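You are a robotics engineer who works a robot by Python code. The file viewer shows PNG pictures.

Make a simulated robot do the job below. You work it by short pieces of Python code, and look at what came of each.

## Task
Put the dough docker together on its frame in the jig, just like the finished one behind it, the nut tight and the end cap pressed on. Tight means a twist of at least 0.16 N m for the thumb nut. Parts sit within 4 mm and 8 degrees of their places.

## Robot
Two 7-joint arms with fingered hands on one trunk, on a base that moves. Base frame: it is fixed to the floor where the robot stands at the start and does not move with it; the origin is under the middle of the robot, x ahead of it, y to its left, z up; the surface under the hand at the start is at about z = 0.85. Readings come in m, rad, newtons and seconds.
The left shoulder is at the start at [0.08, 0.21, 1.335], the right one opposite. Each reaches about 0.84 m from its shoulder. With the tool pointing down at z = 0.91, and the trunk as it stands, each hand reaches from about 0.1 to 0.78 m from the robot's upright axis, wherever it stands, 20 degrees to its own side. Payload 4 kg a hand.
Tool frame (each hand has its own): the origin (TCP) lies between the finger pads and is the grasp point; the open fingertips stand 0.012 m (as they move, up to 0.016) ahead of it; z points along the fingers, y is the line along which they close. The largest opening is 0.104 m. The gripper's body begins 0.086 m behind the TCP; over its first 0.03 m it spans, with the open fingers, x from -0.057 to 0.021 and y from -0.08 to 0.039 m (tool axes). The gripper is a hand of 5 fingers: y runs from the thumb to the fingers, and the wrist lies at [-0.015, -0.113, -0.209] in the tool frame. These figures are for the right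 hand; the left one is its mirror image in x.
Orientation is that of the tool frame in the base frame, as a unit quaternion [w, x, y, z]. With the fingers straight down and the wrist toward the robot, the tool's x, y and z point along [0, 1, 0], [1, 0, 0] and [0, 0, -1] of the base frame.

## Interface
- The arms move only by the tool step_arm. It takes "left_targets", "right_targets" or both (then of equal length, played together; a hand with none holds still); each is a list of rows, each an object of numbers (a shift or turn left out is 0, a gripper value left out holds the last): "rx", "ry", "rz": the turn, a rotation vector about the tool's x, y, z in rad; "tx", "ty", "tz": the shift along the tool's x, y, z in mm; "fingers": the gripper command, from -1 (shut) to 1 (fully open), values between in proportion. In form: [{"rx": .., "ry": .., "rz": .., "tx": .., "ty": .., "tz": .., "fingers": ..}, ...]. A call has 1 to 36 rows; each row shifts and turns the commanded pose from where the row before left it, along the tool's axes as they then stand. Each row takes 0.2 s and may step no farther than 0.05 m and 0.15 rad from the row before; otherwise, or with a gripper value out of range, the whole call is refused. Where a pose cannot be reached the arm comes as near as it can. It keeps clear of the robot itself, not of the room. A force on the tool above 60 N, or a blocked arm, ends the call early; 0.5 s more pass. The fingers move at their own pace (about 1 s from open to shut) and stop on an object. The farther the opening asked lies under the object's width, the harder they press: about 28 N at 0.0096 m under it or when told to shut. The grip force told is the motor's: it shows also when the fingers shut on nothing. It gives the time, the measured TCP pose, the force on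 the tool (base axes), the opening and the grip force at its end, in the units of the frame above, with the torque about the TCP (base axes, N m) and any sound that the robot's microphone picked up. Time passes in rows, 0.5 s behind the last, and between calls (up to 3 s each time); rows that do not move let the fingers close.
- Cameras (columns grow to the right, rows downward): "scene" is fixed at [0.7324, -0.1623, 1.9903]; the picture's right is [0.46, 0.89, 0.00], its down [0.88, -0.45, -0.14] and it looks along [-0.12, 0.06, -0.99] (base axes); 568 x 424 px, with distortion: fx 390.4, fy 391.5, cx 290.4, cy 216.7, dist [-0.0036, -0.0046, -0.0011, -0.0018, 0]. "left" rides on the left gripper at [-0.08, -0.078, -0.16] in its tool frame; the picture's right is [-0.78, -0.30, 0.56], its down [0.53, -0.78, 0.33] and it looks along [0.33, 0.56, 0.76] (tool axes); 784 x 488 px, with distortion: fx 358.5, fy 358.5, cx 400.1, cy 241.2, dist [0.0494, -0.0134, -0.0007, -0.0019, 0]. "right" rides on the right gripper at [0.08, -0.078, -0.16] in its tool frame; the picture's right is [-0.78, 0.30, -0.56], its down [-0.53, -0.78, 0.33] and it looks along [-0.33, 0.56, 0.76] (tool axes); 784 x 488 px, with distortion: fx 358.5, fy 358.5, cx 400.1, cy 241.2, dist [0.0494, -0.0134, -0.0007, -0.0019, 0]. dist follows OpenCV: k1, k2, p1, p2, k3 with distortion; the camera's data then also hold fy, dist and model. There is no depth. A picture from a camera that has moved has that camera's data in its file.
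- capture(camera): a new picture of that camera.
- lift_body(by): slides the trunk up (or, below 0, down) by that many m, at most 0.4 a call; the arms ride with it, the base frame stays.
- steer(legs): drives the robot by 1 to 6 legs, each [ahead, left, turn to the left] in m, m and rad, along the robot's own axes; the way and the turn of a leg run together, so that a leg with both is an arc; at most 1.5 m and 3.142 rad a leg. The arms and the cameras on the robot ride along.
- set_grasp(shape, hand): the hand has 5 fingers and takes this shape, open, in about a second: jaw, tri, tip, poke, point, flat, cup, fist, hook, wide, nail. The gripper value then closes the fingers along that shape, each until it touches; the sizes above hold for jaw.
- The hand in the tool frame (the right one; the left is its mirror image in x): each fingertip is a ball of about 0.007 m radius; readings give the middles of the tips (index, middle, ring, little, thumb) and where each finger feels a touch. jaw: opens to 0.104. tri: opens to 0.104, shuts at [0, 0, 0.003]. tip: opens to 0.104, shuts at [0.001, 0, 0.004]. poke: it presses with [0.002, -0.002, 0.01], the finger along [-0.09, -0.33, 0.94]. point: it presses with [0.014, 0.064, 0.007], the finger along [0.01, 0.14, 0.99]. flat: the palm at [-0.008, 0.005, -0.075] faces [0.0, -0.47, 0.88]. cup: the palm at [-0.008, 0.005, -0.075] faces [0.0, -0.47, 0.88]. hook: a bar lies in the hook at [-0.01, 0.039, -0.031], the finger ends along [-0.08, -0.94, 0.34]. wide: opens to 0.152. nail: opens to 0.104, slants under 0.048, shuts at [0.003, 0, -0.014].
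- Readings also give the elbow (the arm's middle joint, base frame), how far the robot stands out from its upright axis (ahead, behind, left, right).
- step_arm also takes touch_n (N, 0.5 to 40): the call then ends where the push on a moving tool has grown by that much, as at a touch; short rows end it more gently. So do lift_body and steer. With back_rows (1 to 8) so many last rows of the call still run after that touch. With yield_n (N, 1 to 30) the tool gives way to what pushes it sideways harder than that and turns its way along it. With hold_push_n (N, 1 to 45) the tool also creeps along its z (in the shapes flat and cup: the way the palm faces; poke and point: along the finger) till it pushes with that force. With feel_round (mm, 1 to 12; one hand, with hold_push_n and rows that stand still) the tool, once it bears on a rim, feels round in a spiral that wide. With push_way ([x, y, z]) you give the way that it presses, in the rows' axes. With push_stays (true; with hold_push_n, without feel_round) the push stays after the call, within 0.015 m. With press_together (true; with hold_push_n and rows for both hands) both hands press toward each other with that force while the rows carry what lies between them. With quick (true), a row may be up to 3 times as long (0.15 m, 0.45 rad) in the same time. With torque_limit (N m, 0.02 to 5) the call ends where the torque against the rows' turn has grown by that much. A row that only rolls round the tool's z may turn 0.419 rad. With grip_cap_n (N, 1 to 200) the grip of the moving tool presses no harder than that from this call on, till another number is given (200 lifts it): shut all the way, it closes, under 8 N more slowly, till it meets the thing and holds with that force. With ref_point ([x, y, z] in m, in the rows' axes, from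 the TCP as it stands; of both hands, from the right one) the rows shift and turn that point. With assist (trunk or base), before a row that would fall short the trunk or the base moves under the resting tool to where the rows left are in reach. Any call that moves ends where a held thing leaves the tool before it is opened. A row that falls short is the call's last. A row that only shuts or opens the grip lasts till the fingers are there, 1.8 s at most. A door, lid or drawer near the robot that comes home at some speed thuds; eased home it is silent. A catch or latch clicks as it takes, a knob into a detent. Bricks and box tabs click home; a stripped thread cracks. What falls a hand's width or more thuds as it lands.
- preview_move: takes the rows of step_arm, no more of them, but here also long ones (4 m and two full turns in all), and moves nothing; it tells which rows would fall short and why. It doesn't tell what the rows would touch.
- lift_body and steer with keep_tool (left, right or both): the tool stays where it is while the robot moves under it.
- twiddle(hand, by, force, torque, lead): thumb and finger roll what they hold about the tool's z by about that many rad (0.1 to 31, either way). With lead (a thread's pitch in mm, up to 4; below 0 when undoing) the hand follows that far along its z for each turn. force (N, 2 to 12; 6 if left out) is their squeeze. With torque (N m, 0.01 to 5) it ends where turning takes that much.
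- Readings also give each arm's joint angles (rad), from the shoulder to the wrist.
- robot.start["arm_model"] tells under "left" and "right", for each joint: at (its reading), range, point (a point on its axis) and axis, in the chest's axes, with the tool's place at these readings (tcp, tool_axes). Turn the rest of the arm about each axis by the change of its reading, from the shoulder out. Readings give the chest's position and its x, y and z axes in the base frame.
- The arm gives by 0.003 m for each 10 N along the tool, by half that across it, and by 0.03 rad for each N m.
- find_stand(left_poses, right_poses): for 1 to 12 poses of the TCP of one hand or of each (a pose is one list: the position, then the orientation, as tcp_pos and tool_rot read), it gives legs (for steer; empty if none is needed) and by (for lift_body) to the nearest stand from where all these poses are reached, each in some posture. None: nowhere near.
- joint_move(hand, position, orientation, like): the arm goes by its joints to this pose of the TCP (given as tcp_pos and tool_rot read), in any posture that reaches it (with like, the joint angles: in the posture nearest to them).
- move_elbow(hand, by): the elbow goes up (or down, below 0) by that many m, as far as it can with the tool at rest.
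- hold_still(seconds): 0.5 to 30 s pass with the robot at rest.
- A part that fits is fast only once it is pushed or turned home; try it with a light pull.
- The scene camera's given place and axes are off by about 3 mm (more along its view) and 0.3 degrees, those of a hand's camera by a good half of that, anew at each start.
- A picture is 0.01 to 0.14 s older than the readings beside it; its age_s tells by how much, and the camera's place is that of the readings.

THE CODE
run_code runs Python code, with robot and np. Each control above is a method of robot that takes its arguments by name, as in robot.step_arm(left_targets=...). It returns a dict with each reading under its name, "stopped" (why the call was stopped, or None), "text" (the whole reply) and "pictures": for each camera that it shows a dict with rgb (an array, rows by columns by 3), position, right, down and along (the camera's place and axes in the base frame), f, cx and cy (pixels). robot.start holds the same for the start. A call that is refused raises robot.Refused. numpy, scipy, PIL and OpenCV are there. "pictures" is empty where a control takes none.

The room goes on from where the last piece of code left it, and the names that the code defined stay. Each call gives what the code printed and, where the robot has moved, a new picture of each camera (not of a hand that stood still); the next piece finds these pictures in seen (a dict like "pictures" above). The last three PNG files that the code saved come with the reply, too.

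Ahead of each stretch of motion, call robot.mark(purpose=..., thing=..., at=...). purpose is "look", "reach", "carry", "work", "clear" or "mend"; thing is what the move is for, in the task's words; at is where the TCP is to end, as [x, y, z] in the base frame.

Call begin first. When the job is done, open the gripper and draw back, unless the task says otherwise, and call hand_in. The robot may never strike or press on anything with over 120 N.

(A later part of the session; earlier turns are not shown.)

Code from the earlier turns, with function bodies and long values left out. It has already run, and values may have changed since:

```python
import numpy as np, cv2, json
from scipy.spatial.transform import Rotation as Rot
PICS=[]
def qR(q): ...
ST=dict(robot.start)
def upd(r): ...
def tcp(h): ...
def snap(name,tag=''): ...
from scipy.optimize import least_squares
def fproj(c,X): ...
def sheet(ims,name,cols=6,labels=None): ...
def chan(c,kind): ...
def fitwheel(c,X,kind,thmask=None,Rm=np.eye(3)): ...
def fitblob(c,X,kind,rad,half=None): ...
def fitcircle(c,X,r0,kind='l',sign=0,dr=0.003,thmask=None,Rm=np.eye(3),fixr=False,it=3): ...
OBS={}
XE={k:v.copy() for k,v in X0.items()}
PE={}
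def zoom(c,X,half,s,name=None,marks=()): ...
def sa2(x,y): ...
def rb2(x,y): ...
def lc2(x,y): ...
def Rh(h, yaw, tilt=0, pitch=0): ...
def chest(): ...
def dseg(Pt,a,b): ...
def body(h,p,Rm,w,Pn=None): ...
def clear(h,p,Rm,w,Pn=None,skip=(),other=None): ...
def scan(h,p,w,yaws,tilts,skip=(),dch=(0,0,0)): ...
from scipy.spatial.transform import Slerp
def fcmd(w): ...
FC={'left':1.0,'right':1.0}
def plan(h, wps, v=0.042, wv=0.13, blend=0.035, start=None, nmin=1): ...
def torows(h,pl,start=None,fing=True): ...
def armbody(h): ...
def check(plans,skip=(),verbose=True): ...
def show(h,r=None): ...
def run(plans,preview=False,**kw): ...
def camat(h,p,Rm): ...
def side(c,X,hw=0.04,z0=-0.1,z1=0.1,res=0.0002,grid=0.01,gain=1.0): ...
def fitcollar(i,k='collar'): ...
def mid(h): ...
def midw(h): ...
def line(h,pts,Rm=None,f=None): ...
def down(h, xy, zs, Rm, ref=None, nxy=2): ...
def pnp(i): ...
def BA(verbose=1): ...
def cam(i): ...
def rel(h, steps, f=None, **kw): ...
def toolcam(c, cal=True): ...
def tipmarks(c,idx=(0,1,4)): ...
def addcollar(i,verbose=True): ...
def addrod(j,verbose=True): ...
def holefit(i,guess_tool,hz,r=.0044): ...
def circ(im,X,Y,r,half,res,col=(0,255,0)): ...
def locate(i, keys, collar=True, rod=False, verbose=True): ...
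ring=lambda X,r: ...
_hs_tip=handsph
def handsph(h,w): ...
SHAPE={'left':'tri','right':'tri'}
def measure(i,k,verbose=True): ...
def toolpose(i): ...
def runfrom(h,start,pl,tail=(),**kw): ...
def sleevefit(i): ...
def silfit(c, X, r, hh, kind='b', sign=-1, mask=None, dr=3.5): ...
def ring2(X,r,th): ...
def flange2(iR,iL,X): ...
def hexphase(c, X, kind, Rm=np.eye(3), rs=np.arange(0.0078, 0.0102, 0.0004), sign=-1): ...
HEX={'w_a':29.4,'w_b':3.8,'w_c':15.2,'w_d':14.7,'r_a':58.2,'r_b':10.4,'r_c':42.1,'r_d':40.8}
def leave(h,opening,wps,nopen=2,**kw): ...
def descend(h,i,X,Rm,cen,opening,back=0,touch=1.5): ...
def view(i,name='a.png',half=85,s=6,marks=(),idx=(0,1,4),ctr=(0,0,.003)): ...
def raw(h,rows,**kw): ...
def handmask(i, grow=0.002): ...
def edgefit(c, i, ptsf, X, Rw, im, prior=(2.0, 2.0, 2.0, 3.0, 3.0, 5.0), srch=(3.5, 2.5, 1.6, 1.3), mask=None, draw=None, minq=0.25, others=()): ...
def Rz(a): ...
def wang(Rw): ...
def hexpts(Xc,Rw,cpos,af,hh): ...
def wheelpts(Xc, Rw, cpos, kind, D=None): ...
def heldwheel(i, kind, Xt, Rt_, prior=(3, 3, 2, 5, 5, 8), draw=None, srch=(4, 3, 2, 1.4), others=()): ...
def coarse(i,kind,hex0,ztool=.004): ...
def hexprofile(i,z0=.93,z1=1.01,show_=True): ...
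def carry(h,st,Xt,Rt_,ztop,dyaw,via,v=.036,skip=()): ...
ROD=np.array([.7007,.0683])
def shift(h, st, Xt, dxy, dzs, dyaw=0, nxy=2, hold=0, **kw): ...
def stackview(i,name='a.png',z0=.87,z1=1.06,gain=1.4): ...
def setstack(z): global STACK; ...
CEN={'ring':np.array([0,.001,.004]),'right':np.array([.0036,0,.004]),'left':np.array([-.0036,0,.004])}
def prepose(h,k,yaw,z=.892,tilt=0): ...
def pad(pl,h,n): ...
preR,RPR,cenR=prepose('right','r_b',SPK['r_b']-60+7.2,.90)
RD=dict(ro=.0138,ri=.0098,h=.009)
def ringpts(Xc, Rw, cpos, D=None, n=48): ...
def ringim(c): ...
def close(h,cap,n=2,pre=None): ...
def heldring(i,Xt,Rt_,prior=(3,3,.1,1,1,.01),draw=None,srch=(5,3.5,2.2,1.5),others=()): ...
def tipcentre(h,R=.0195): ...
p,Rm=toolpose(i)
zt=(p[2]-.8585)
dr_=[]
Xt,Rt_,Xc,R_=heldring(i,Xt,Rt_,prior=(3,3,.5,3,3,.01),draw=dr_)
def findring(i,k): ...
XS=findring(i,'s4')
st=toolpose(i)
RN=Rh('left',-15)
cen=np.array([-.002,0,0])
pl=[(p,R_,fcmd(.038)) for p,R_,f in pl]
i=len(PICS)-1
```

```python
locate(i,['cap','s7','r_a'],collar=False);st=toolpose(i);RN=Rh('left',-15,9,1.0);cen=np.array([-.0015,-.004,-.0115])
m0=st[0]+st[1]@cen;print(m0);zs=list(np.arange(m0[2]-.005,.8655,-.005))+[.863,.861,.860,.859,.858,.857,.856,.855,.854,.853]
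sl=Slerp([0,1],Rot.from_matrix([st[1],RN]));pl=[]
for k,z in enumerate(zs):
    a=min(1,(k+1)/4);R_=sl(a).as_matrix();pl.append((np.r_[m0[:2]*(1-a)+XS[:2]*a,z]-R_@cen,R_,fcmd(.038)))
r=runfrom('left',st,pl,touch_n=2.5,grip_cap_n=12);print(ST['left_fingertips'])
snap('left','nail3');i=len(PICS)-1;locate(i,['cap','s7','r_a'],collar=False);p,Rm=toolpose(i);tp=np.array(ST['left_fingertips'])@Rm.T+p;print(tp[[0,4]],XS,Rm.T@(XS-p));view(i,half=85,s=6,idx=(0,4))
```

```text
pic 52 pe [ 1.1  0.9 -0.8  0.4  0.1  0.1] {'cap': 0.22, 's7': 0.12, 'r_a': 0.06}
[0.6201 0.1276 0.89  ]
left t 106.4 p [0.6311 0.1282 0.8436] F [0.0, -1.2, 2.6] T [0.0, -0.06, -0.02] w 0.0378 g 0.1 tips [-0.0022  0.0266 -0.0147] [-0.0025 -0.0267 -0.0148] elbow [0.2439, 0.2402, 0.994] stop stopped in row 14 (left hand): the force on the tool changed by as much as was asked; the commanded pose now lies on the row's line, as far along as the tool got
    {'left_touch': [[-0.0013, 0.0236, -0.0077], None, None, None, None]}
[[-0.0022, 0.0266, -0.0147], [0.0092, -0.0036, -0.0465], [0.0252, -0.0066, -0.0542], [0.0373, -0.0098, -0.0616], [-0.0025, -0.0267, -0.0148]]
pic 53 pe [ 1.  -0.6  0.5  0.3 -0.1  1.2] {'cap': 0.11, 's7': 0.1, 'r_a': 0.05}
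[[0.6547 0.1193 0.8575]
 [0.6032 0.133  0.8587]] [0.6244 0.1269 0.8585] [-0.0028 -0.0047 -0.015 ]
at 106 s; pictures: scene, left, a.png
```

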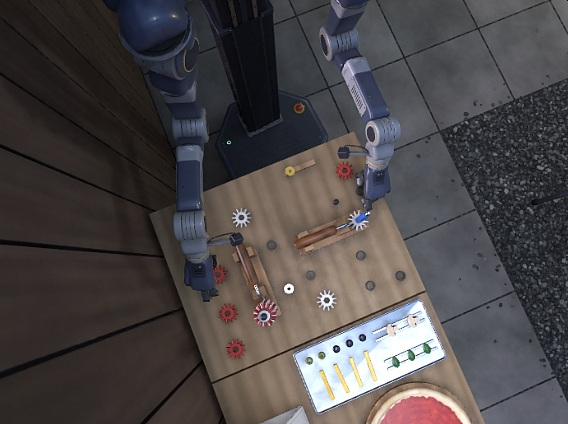

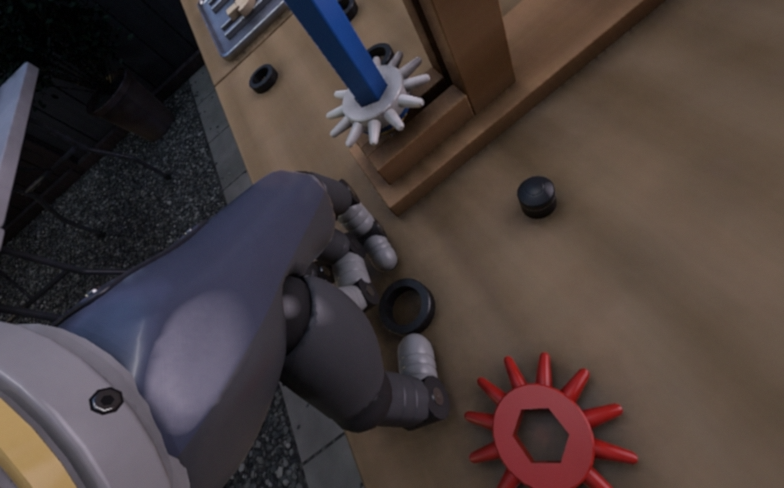

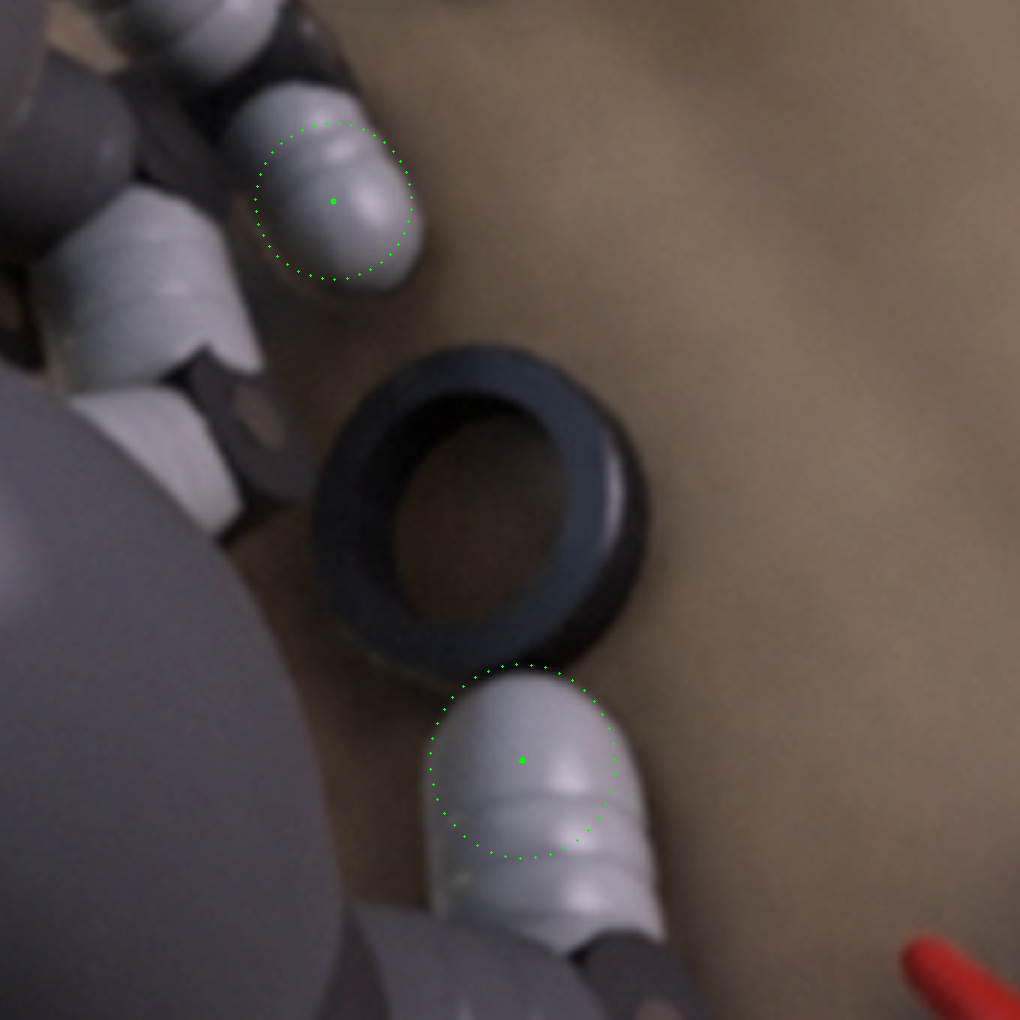

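```python
r=raw('left',[dict(ty=-4.3,tx=-.4,rx=-.025,tz=.3),dict(fingers=-1),{},{}],grip_cap_n=5,hold_push_n=3);print(ST['left_fingertips'])
snap('left','nail4');i=len(PICS)-1;locate(i,['cap','s7','r_a'],collar=False);p,Rm=toolpose(i);tp=np.array(ST['left_fingertips'])@Rm.T+p;print(tp[[0,4]])
m=tp[[0,4]].mean(0);Xt=Rm.T@(np.r_[m[:2],.8585]-p);Xt,Rt_,Xc,R_=heldring(i,Xt,Rm.T,prior=(3,3,.05,.1,.1,.01));print(Xt);view(i,half=85,s=6,idx=(0,4))
```

```text
left t 107.9 p [0.6242 0.1287 0.8424] F [-1.1, 1.4, 2.9] T [0.01, 0.04, -0.02] w 0.0227 g 5.2 tips [-0.0021  0.0185 -0.0142] [-0.0028 -0.0195 -0.0146] elbow [0.2323, 0.2431, 0.9937] stop None
    {'left_touch': [[-0.0007, 0.0128, -0.0109], None, None, None, [-0.0023, -0.0172, -0.0124]]}
[[-0.0021, 0.0185, -0.0142], [0.0092, -0.0039, -0.0506], [0.0249, -0.0065, -0.0568], [0.0361, -0.0081, -0.0636], [-0.0028, -0.0195, -0.0146]]
pic 54 pe [-0.4  0.   0.5 -0.2  0.2 -0.7] {'cap': 0.15, 's7': 0.04, 'r_a': 0.11}
[[0.6414 0.1226 0.8576]
 [0.6045 0.1316 0.858 ]]
ring [0.6215 0.1271 0.8585] tilt [ 0. -0.] {'n': [49], 'med': 0.2, 'sd': array([0.08, 0.06, 0.05, 0.1 , 0.1 , 0.01]), 'dil': array([-0.27]), 'bias': {0: 0.02, 1: 0.01, 3: -0.1}}
[-0.0029 -0.0019 -0.015 ]
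at 108 s; pictures: scene, left, a.png
```

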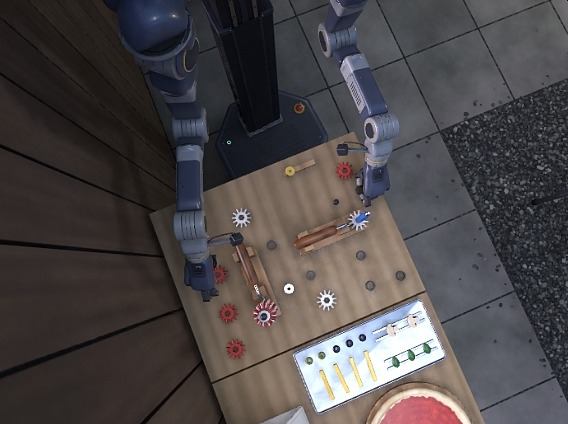

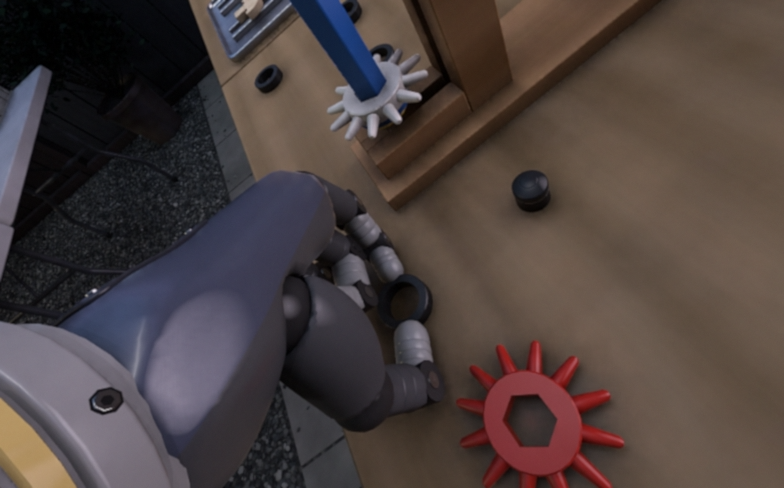

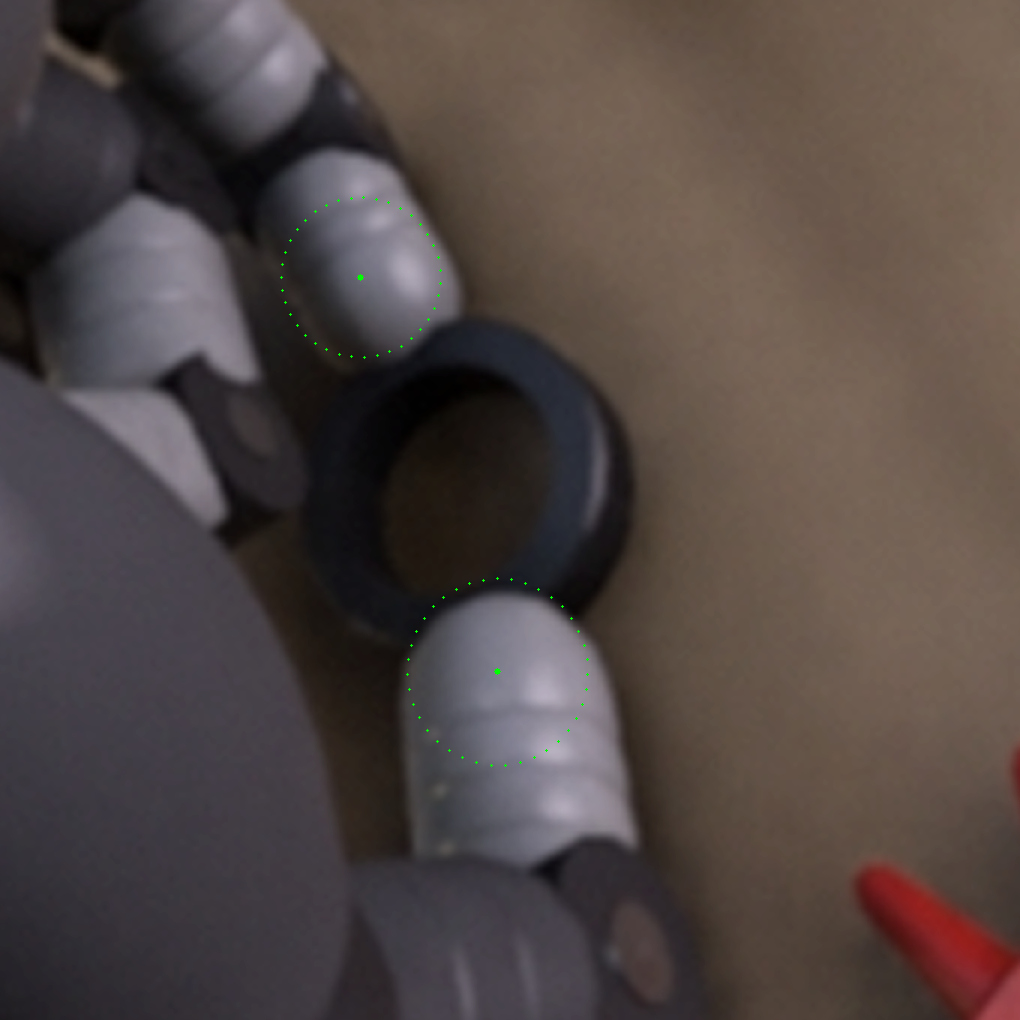

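```python
robot.mark(purpose='carry',thing='first spacer ring',at=[.70,.068,.99])
r=rel('left',[(0,0,4),(0,0,8),(0,0,8)])
snap('left','lift');i=len(PICS)-1;locate(i,['cap','s7','r_a'],collar=False);dr_=[];Xt,Rt_,Xc,R_=heldring(i,Xt,Rt_,prior=(3,3,.5,3,3,.01),draw=dr_);print(Xt);sheet(dr_,'a.png')
```

```text
left t 108.9 p [0.6254 0.1292 0.8624] F [0.0, -0.4, 0.1] T [0.02, -0.02, 0.04] w 0.0223 g 3.5 tips [-0.0031  0.0171 -0.0129] [-0.0014 -0.0213 -0.0143] elbow [0.2339, 0.2374, 0.9918] stop None
    {'left_touch': [[-0.0019, 0.0119, -0.0128], None, None, None, [-0.0029, -0.0148, -0.014]]}
pic 55 pe [-0.6 -0.2  1.4 -0.3  0.5 -0.4] {'cap': 0.19, 's7': 0.06, 'r_a': 0.13}
ring [0.6214 0.1276 0.8777] tilt [0.8 0. ] {'n': [66], 'med': 0.18, 'sd': array([0.22, 0.1 , 0.44, 0.46, 0.57, 0.01]), 'dil': array([-0.28]), 'bias': {0: 0.04, 1: 0.01, 2: 0.0, 3: 0.0}}
[-0.0029 -0.0022 -0.015 ]
at 109 s; pictures: scene, left, a.png
```

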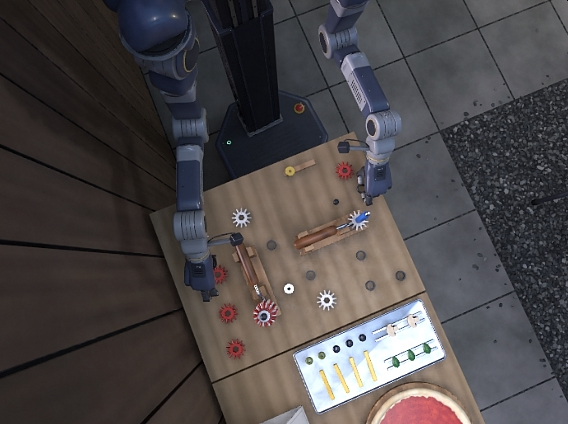

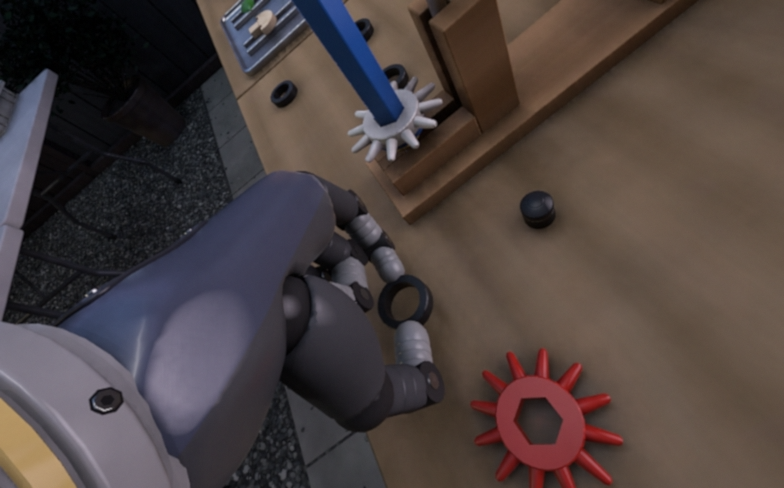

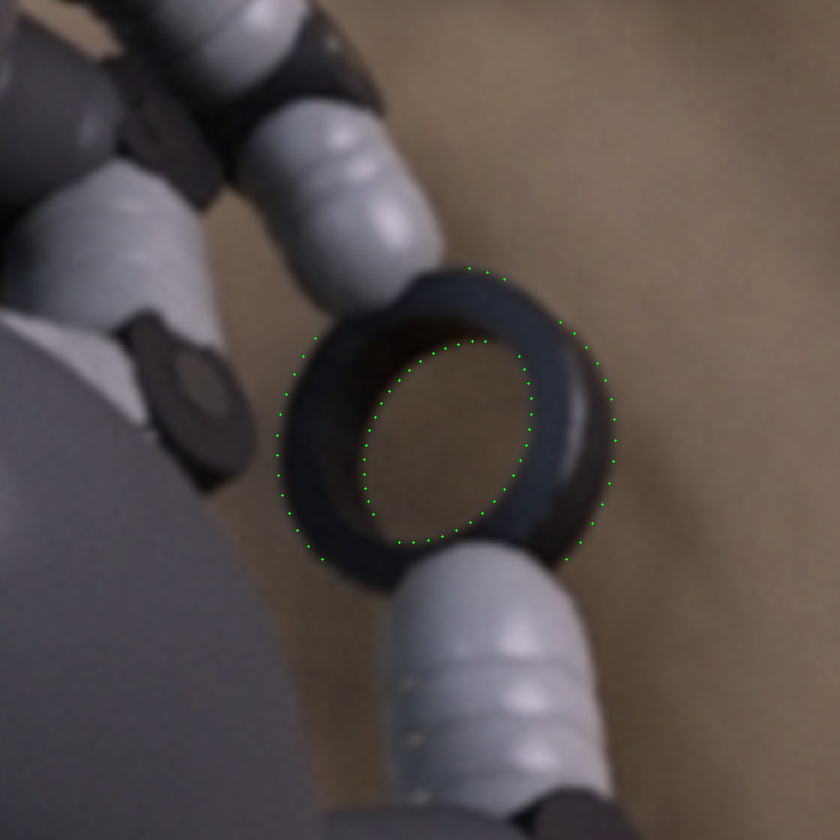

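```python
_hs2=handsph
def handsph(h,w):
    if SHAPE[h]!='nail':return _hs2(h,w)
    L=_hs_tip(h,w).copy();a=w/2;sx=1 if h=='right' else -1
    L[0]=[sx*.002,a+.007,-.014,.007];L[1]=[sx*.002,-a-.007,-.014,.007]
    L[2]=[sx*.004,a+.02,-.019,.008];L[3]=[sx*.006,a+.024,-.028,.009];L[4]=[sx*.007,a*.7+.03,-.038,.009]
    L[8]=[sx*.002,-a-.022,-.018,.009];L[9]=[sx*.003,-a*.8-.026,-.032,.01];return L
SHAPE['left']='nail'
def level(Rt_,Rm):return Rm.T
st=toolpose(i);p=st[0]
r=carry('left',st,Xt,st[1].T,1.068,5,[(p+[0,0,.08],0),(p+[.005,0,.19],.6)])
snap('left','over');i=len(PICS)-1;locate(i,['cap','s3','s5','s6','w_d','nut','o1','o2','o3'],collar=False)
dr_=[];Xt2,Rt2,Xc,R_=heldring(i,Xt,Rt_,prior=(3,3,.05,2,2,.01),draw=dr_);print(Xt2,'need',(ROD-Xc[:2])*1e3);sheet(dr_,'a.png')
```

```text
clearance {'left': (np.float64(0.012), 'rod', 'tip', 9)} ik 0.0002 rows 10
left t 111.5 p [0.7027 0.0696 1.0515] F [-0.1, -0.3, 0.4] T [-0.02, -0.02, 0.02] w 0.0217 g 4.3 tips [-0.0031  0.0171 -0.0129] [-0.0024 -0.0197 -0.0146] elbow [0.4015, 0.2066, 1.0357] stop None
    {'left_touch': [[-0.0022, 0.0134, -0.0147], None, None, None, [-0.003, -0.0145, -0.0143]]}
pic 56 pe [ 0.7 -0.3  0.4  0.1 -0.8  0.2] {'cap': 0.09, 's3': 0.05, 's5': 0.09, 's6': 0.07, 'w_d': 0.05, 'nut': 0.02, 'o1': 0.25, 'o2': 0.1, 'o3': 0.18}
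ring [0.7001 0.0679 1.0675] tilt [-0.1  0.8] {'n': [53], 'med': 0.17, 'sd': array([0.11, 0.07, 0.05, 0.56, 0.61, 0.01]), 'dil': array([-0.47]), 'bias': {0: 0.06, 1: -0.24, 2: -0.06, 3: 0.12}}
[-0.0027 -0.0019 -0.015 ] need [0.6    0.3628]
at 112 s; pictures: scene, left, a.png
```

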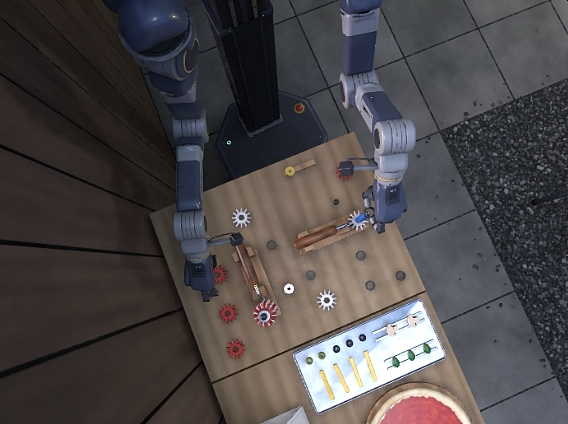

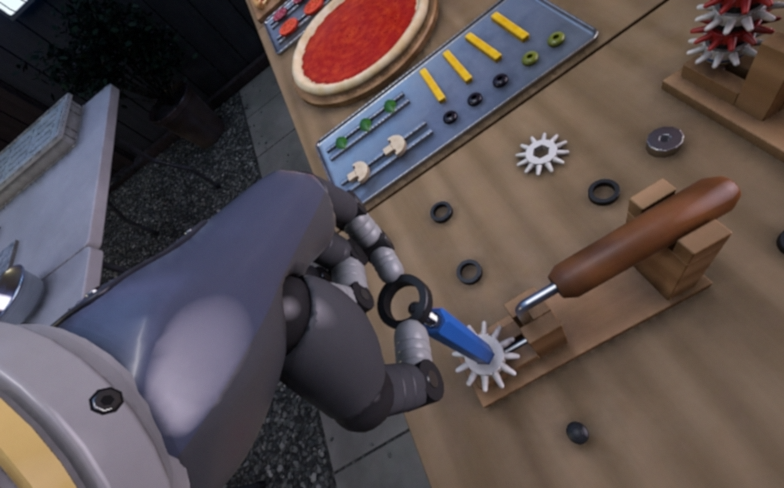

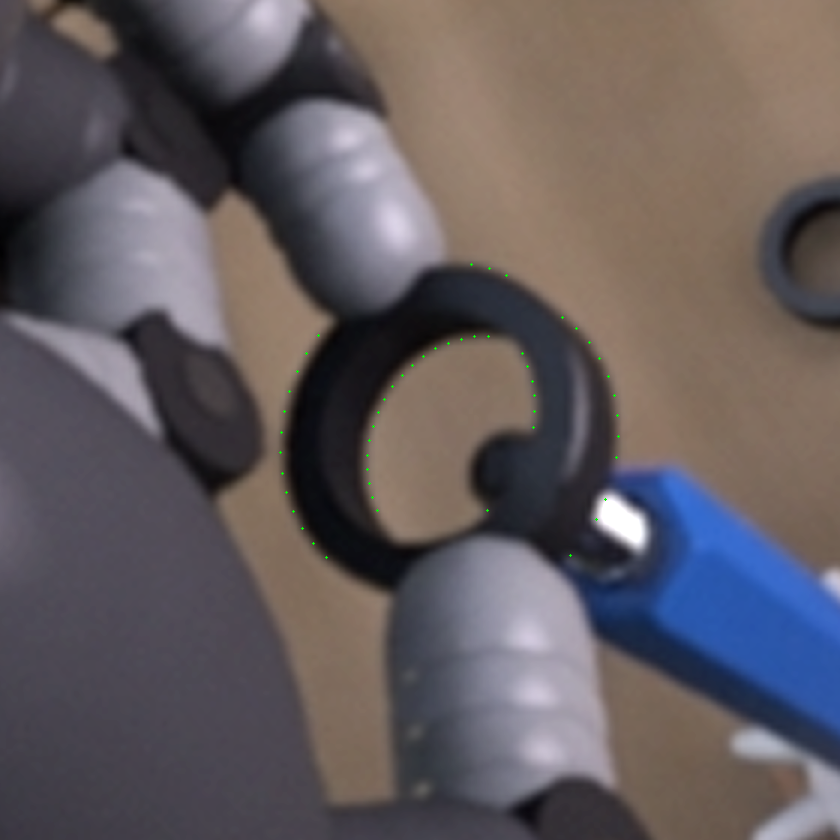

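```python
r=shift('left',toolpose(i),Xt2,ROD-Xc[:2],[5,10,10,6,3],0,touch_n=3)
snap('left','near');i=len(PICS)-1;locate(i,['cap','s3','s5','s6','w_d','nut','o1','o2','o3'],collar=False)
dr_=[];Xt2,Rt2,Xc,R_=heldring(i,Xt2,Rt2,prior=(1,1,.05,1,1,.01),draw=dr_,srch=(2.5,1.8,1.4));print(Xt2,'need',(ROD-Xc[:2])*1e3)
c=cam(i);sheet([np.clip(zoom(c,Xc,70,7,marks=[ringpts(Xc,R_,c['position'])[0],ring(XE['rod_top'],.003),ring(np.r_[ROD,1.0205],.0092)])[0]*1.4,0,255).astype(np.uint8)],'a.png')
```

```text
left t 113.5 p [0.7037 0.0692 1.0194] F [-0.5, -0.3, -0.8] T [-0.03, 0.01, -0.06] w 0.0217 g 4.3 tips [-0.0031  0.0171 -0.0129] [-0.0024 -0.0197 -0.0146] elbow [0.3826, 0.2117, 1.0262] stop None
    {'left_touch': [[-0.0023, 0.0134, -0.0128], None, None, None, [-0.0025, -0.0139, -0.014]]}
pic 57 pe [-0.  -0.   0.2 -0.4  0.4 -1. ] {'cap': 0.1, 's3': 0.08, 's5': 0.14, 's6': 0.1, 'w_d': 0.07, 'nut': 0.14, 'o1': 0.09, 'o2': 0.09, 'o3': 0.17}
ring [0.7018 0.0679 1.034 ] tilt [-0.2  0.3] {'n': [46], 'med': 0.16, 'sd': array([0.09, 0.07, 0.05, 0.61, 0.54, 0.01]), 'dil': array([-0.37]), 'bias': {0: 0.07, 1: -0.01, 2: -0.05, 3: 0.11}}
[-0.0028 -0.0018 -0.015 ] need [-1.0707  0.4189]
at 113 s; pictures: scene, left, a.png
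```

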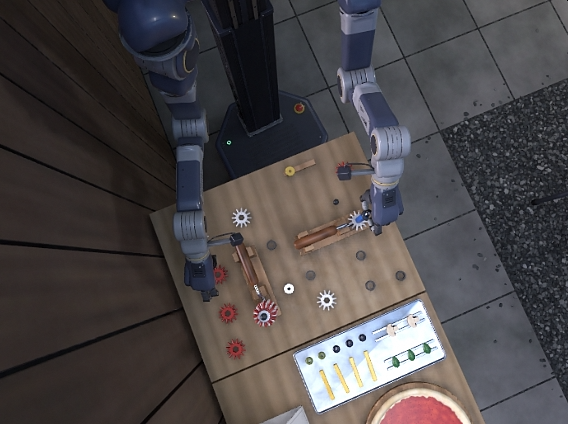

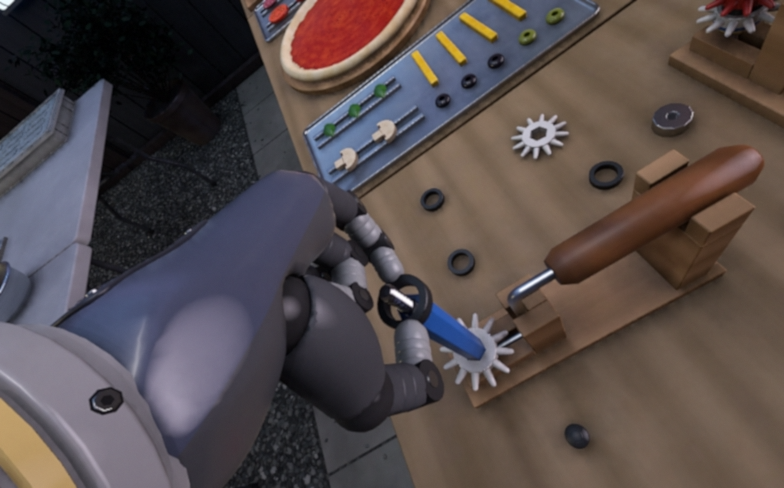

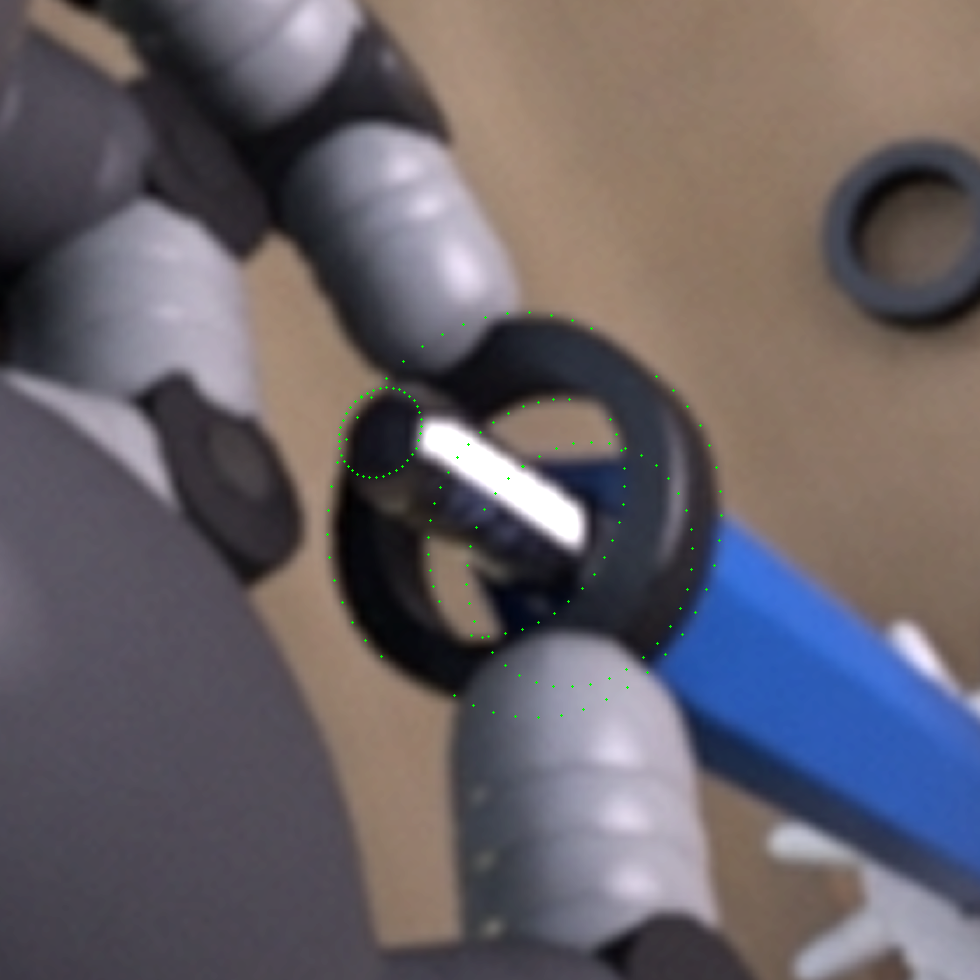

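```python
r=shift('left',toolpose(i),Xt2,np.array([-.0013,.0005]),[1,1.5,1.2,1.2,1.5,2,3,4,4,4],0,nxy=1,touch_n=2)
snap('left','in');i=len(PICS)-1;locate(i,['cap','s3','s5','s6','w_d','nut','o1','o2','o3'],collar=False);p,Rm=toolpose(i);zt=(p+Rm@Xt2);print('ring top',zt)
a=view(i,None,70,6,idx=(),ctr=Xt2)
if zt[2]<1.022:
    robot.mark(purpose='clear',thing='first spacer ring',at=[.70,.07,1.08])
    r=raw('left',[dict(fingers=fcmd(.04))],grip_cap_n=12)
    snap('left','rel');i=len(PICS)-1;PE[i]=PE[i-1]
sheet([a,np.clip(zoom(cam(i),np.r_[ROD,.93],70,6)[0]*1.3,0,255).astype(np.uint8)],'a.png',2)
```

```text
left t 116.0 p [0.7039 0.07   0.9954] F [0.6, -0.3, -0.9] T [-0.02, 0.02, 0.01] w 0.0217 g 3.8 tips [-0.0031  0.0171 -0.0129] [-0.0024 -0.0197 -0.0146] elbow [0.3704, 0.2162, 1.0205] stop None
    {'left_touch': [[-0.0027, 0.0129, -0.0132], None, None, None, [-0.003, -0.0142, -0.0136]]}
pic 58 pe [ 0.8  0.5 -0.4 -0.   0.3  0.5] {'cap': 0.16, 's3': 0.04, 's5': 0.05, 's6': 0.03, 'w_d': 0.05, 'nut': 0.21, 'o1': 0.14, 'o2': 0.11, 'o3': 0.34}
ring top [0.7008 0.0682 1.0118]
left t 117.5 p [0.7039 0.0699 0.9954] F [0.0, 0.0, 0.1] T [0.01, 0.01, 0.01] w 0.0409 g 0.1 tips [-0.0004  0.0272 -0.0139] [-0.0006 -0.028  -0.0147] elbow [0.3704, 0.2162, 1.0205] stop None
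at 117 s; pictures: scene, left, a.png
```

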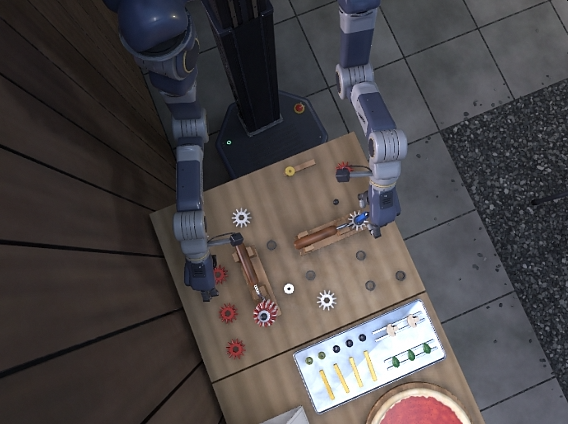

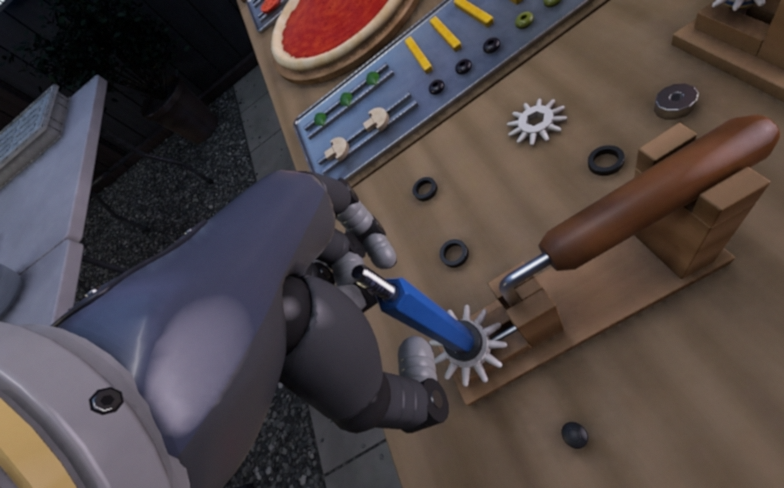

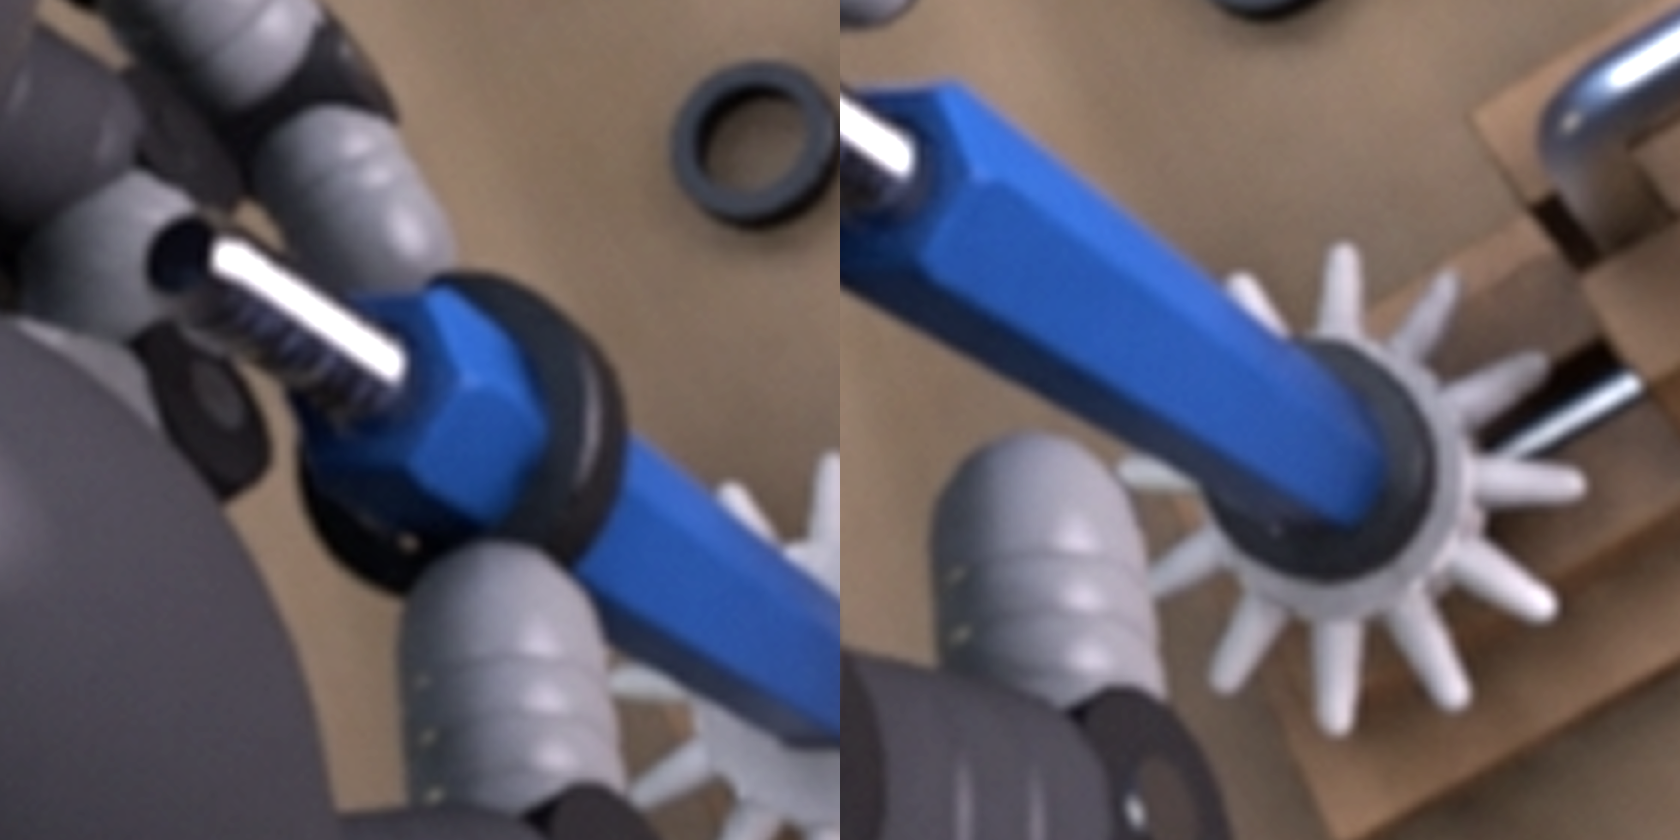

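```python
setstack(.9115)
def topwheel(i,kind,ztop,hex0,draw=None):
    c=cam(i);X=np.r_[ROD,ztop];m=handmask(i).copy()
    for z in np.arange(ztop,1.05,.003):
        uv=fproj(c,np.r_[ROD,z]);cv2.circle(m,(int(uv[0]),int(uv[1])),int(358*(.0145 if z<ztop+.01 else .011)/np.linalg.norm(np.r_[ROD,z]-c['position'])),1,-1)
    Xc,R_,info=edgefit(c,i,lambda X,R,cp:wheelpts(X,R,cp,kind),X,Rz(hex0),chan(c,kind),prior=(.5,.5,3,.5,.5,8),mask=m,draw=draw,srch=(4,3,2,1.4));print('top wheel',Xc,wang(R_),info['n'],info['med']);return Xc,wang(R_)[0]
_,HS=topwheel(59,'w',.903,55)
snap('right','pre');iR=len(PICS)-1;locate(iR,['r_b','r_c','r_d'],collar=False)
def findwheel(i,k):
    c=cam(i);X=np.r_[XE[k][:2],.8582];Xc,R_,info=edgefit(c,i,lambda X,R,cp:wheelpts(X,R,cp,k[0]),X,Rz(HEX[k]),chan(c,k[0]),prior=(3,3,.02,.02,.02,5),mask=handmask(i));print(k,(Xc-X)*1e3,wang(R_)[0],info['n'],info['med']);return Xc,wang(R_)[0]
XW,hx=findwheel(iR,'r_b');CEN['right']=np.array([.004,0,.004]);CEN['left']=np.array([-.004,0,.004])
pL,RL=tcp('left');pWL=np.array([.80,.27,1.02])
plL=plan('left',[(pL+[0,0,.095],RL,None),((.74,.19,1.085),Rh('left',-8,9),None),(pWL,Rh('left',-5,9),None)],blend=.025)
check({'left':plL},skip=('rod','core'));check({'left':plL[2:]})
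robot.mark(purpose='clear',thing='first spacer ring',at=[float(x) for x in pWL])
r=run({'left':plL})
robot.mark(purpose='reach',thing='first red wheel',at=[float(XW[0]),float(XW[1]),.863])
r=descend('right',iR,XW,RPR,CEN['right'],.076,back=1.0)
snap('right','at');i=len(PICS)-1;locate(i,['r_b','r_c','r_d'],collar=False);p,Rm=toolpose(i);print('wheel in tool',Rm.T@(XW-p)*1e3,(np.array(ST['right_fingertips'])@Rm.T+p)[[0,1,4]]);view(i,half=100,s=5)
```

```text
top wheel [0.7006 0.069  0.9017] (np.float64(54.811497763329676), array([-0.1, -0.1])) [59] 0.2
pic 60 pe [ 0.2  0.6  0.3  0.5 -0.2  0.3] {'r_b': 0.05, 'r_c': 0.21, 'r_d': 0.05}
r_b [-0.156  -0.1178 -0.0022] 10.11245840681133 [108] 0.3
clearance {'left': (np.float64(0.078), 'bend', 'tip', 0)} ik 0.0 rows 10
clearance {'left': (np.float64(0.045), 'rod', 'tip', 0)} ik 0.0002 rows 8
left t 120.0 p [0.7986 0.2703 1.0204] F [-0.5, 0.3, 0.0] T [-0.01, 0.03, -0.03] w 0.0409 g 0.0 tips [-0.0004  0.0272 -0.0139] [-0.0006 -0.028  -0.0147] elbow [0.4418, 0.2659, 1.0674] stop None
   off [-1.4  0.3  0.4] mm [-0.42 -0.04  0.13] deg
    {"left joints allow a turn about the tool's z of": [1.396, -2.094]}
right t 123.5 p [ 0.6538 -0.359   0.8621] F [0.8, 0.4, -0.3] T [0.01, 0.01, 0.0] w 0.0776 g 0.1 tips [0.0092 0.0449 0.004 ] [-0.0005 -0.0459  0.0023] elbow [0.2674, -0.2134, 0.997] stop None
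    {'a touch in row 13; it went on from row 16': ''}
pic 61 pe [ 0.8  0.4  1.   0.6 -0.2  0.6] {'r_b': 0.07, 'r_c': 0.21, 'r_d': 0.11}
wheel in tool [ 3.3762 -0.3806  3.4471] [[ 0.6971 -0.3717  0.8584]
 [ 0.689  -0.3876  0.8587]
 [ 0.6119 -0.3387  0.8586]]
at 124 s; pictures: scene, right, left, a.png
```

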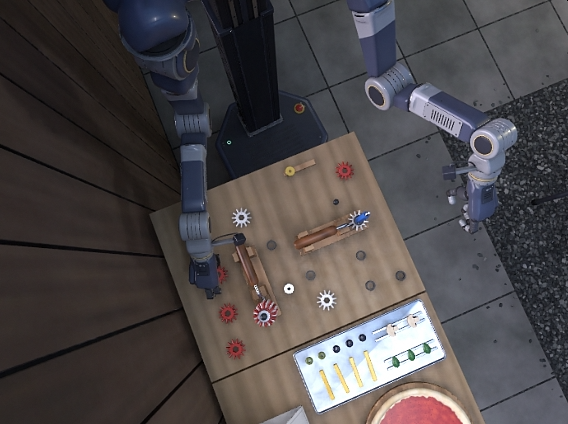

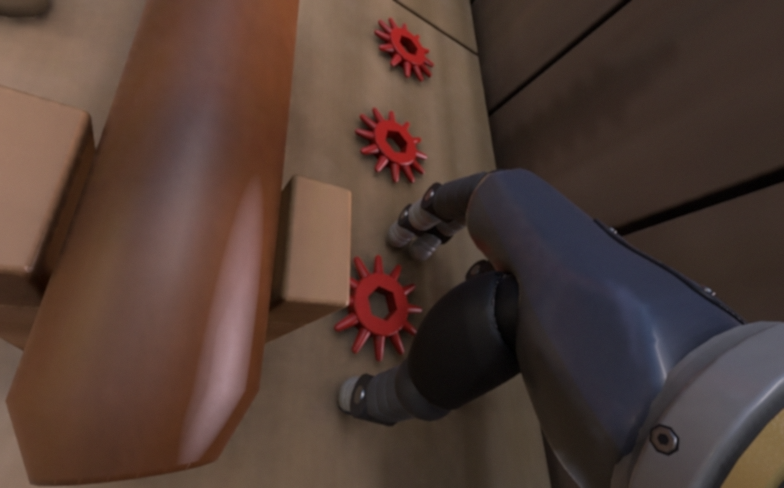

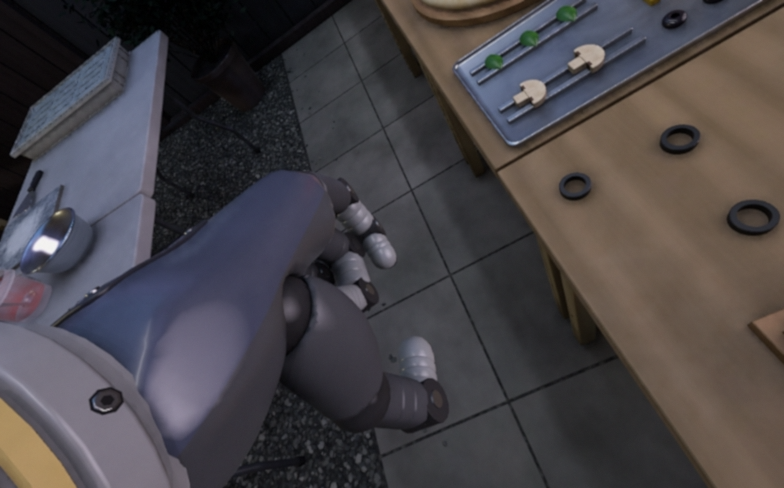

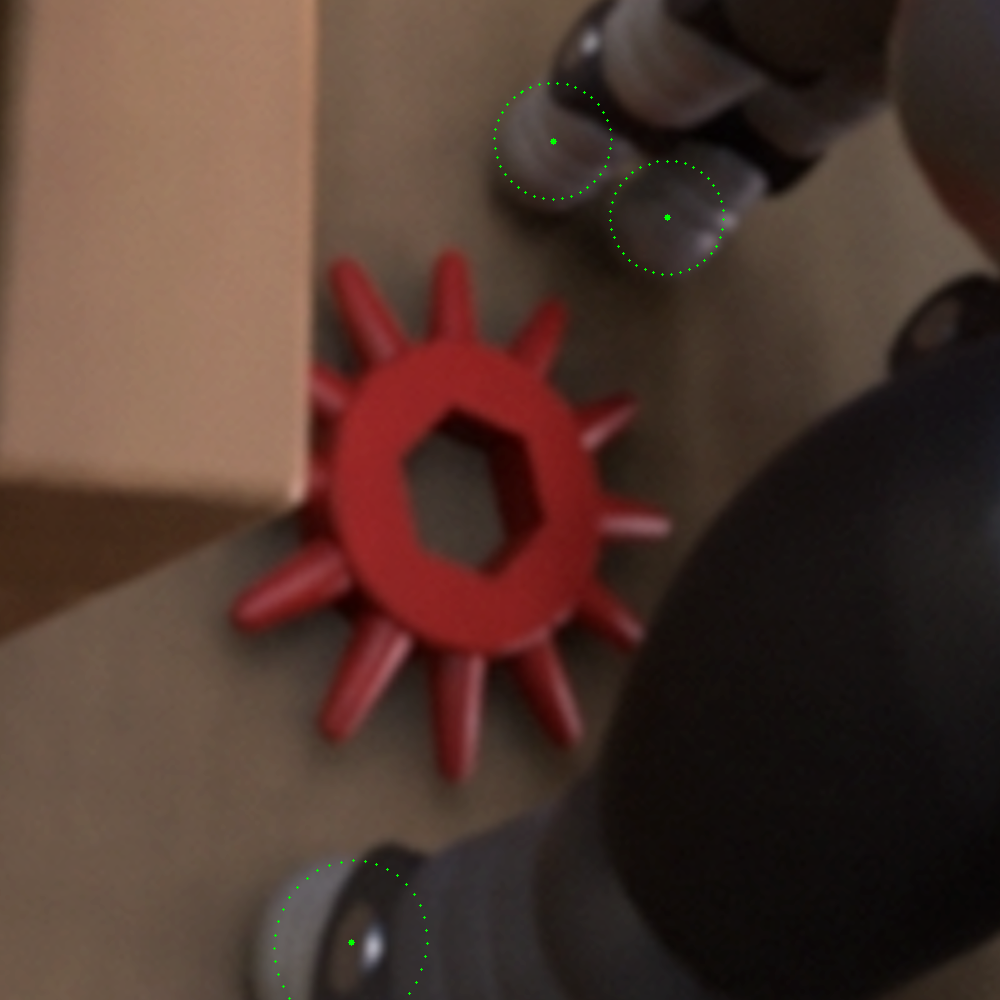

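```python
r=close('right',5,n=3)
snap('right','grip');i=len(PICS)-1;locate(i,['r_c','r_d'],collar=False);p,Rm=toolpose(i);ztool=p[2]-.8582;print('tips',(np.array(ST['right_fingertips'])@Rm.T+p)[[0,1,4],2],ztool)
Xt,Rt_=coarse(i,'r',hx,ztool);Xt,Rt_,Xc,R_=heldwheel(i,'r',Xt,Rt_,prior=(3,3,.02,.1,.1,8));print(Xt);a=view(i,None,85,5)
robot.mark(purpose='carry',thing='first red wheel',at=[.70,.068,.99])
r=rel('right',[(0,0,3),(0,0,5),(0,0,7)])
snap('right','lift');i=len(PICS)-1;locate(i,['r_c','r_d'],collar=False);dr_=[a];Xt2,Rt2,Xc,R_=heldwheel(i,'r',Xt,Rt_,prior=(3,3,1,5,5,8),draw=dr_);print(Xt2);sheet(dr_,'a.png',2)
```

```text
right t 126.0 p [ 0.6537 -0.3568  0.8654] F [0.0, 0.7, 3.9] T [0.05, 0.06, 0.02] w 0.0268 g 5.2 tips [0.0088 0.0168 0.0042] [-0.0004 -0.0273  0.004 ] elbow [0.2685, -0.2158, 0.9962] stop None
    {'right_touch': [[0.0089, 0.0157, 0.0072], [-0.0099, 0.0212, 0.01], None, None, [-0.0012, -0.0238, 0.0079]]}
[[0.0088, 0.0168, 0.0042], [-0.0099, 0.0241, 0.0042]] [-0.0004, -0.0273, 0.004]
pic 62 pe [ 0.2  0.2 -0.1 -0.1 -0.3 -0.1] {'r_c': 0.07, 'r_d': 0.06}
tips [0.8615 0.8616 0.861 ] 0.0072560143445502545
wheel [ 0.6503 -0.3529  0.8581] hex,tilt (np.float64(16.167273818264917), array([0., 0.])) {'n': [69], 'med': 0.33, 'sd': array([0.05, 0.08, 0.02, 0.13, 0.1 , 0.18]), 'dil': array([-0.07]), 'bias': {0: -0.18, 1: 0.18, 2: 0.06}}
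[ 0.0041 -0.0051  0.0073]
right t 127.8 p [ 0.652  -0.3588  0.8767] F [0.3, -0.2, -0.5] T [-0.03, -0.04, -0.02] w 0.0263 g 4.9 tips [0.01   0.0166 0.0043] [-0.0015 -0.0261  0.0026] elbow [0.2698, -0.216, 0.9994] stop None
    {'right_touch': [[0.0102, 0.0155, 0.0082], [-0.0099, 0.0207, 0.0096], None, None, [-0.0009, -0.0229, 0.0081]]}
pic 63 pe [-0.4  0.2 -0.4 -0.6  0.5  0.4] {'r_c': 0.2, 'r_d': 0.21}
wheel [ 0.6496 -0.3533  0.8699] hex,tilt (np.float64(16.028891951038833), array([1.9, 0.2])) {'n': [83], 'med': 0.26, 'sd': array([0.13, 0.34, 0.61, 0.45, 0.59, 0.18]), 'dil': array([0.15]), 'bias': {0: -0.13, 1: 0.07, 2: 0.13}}
[ 0.0042 -0.0055  0.0067]
at 128 s; pictures: scene, right, a.png
```

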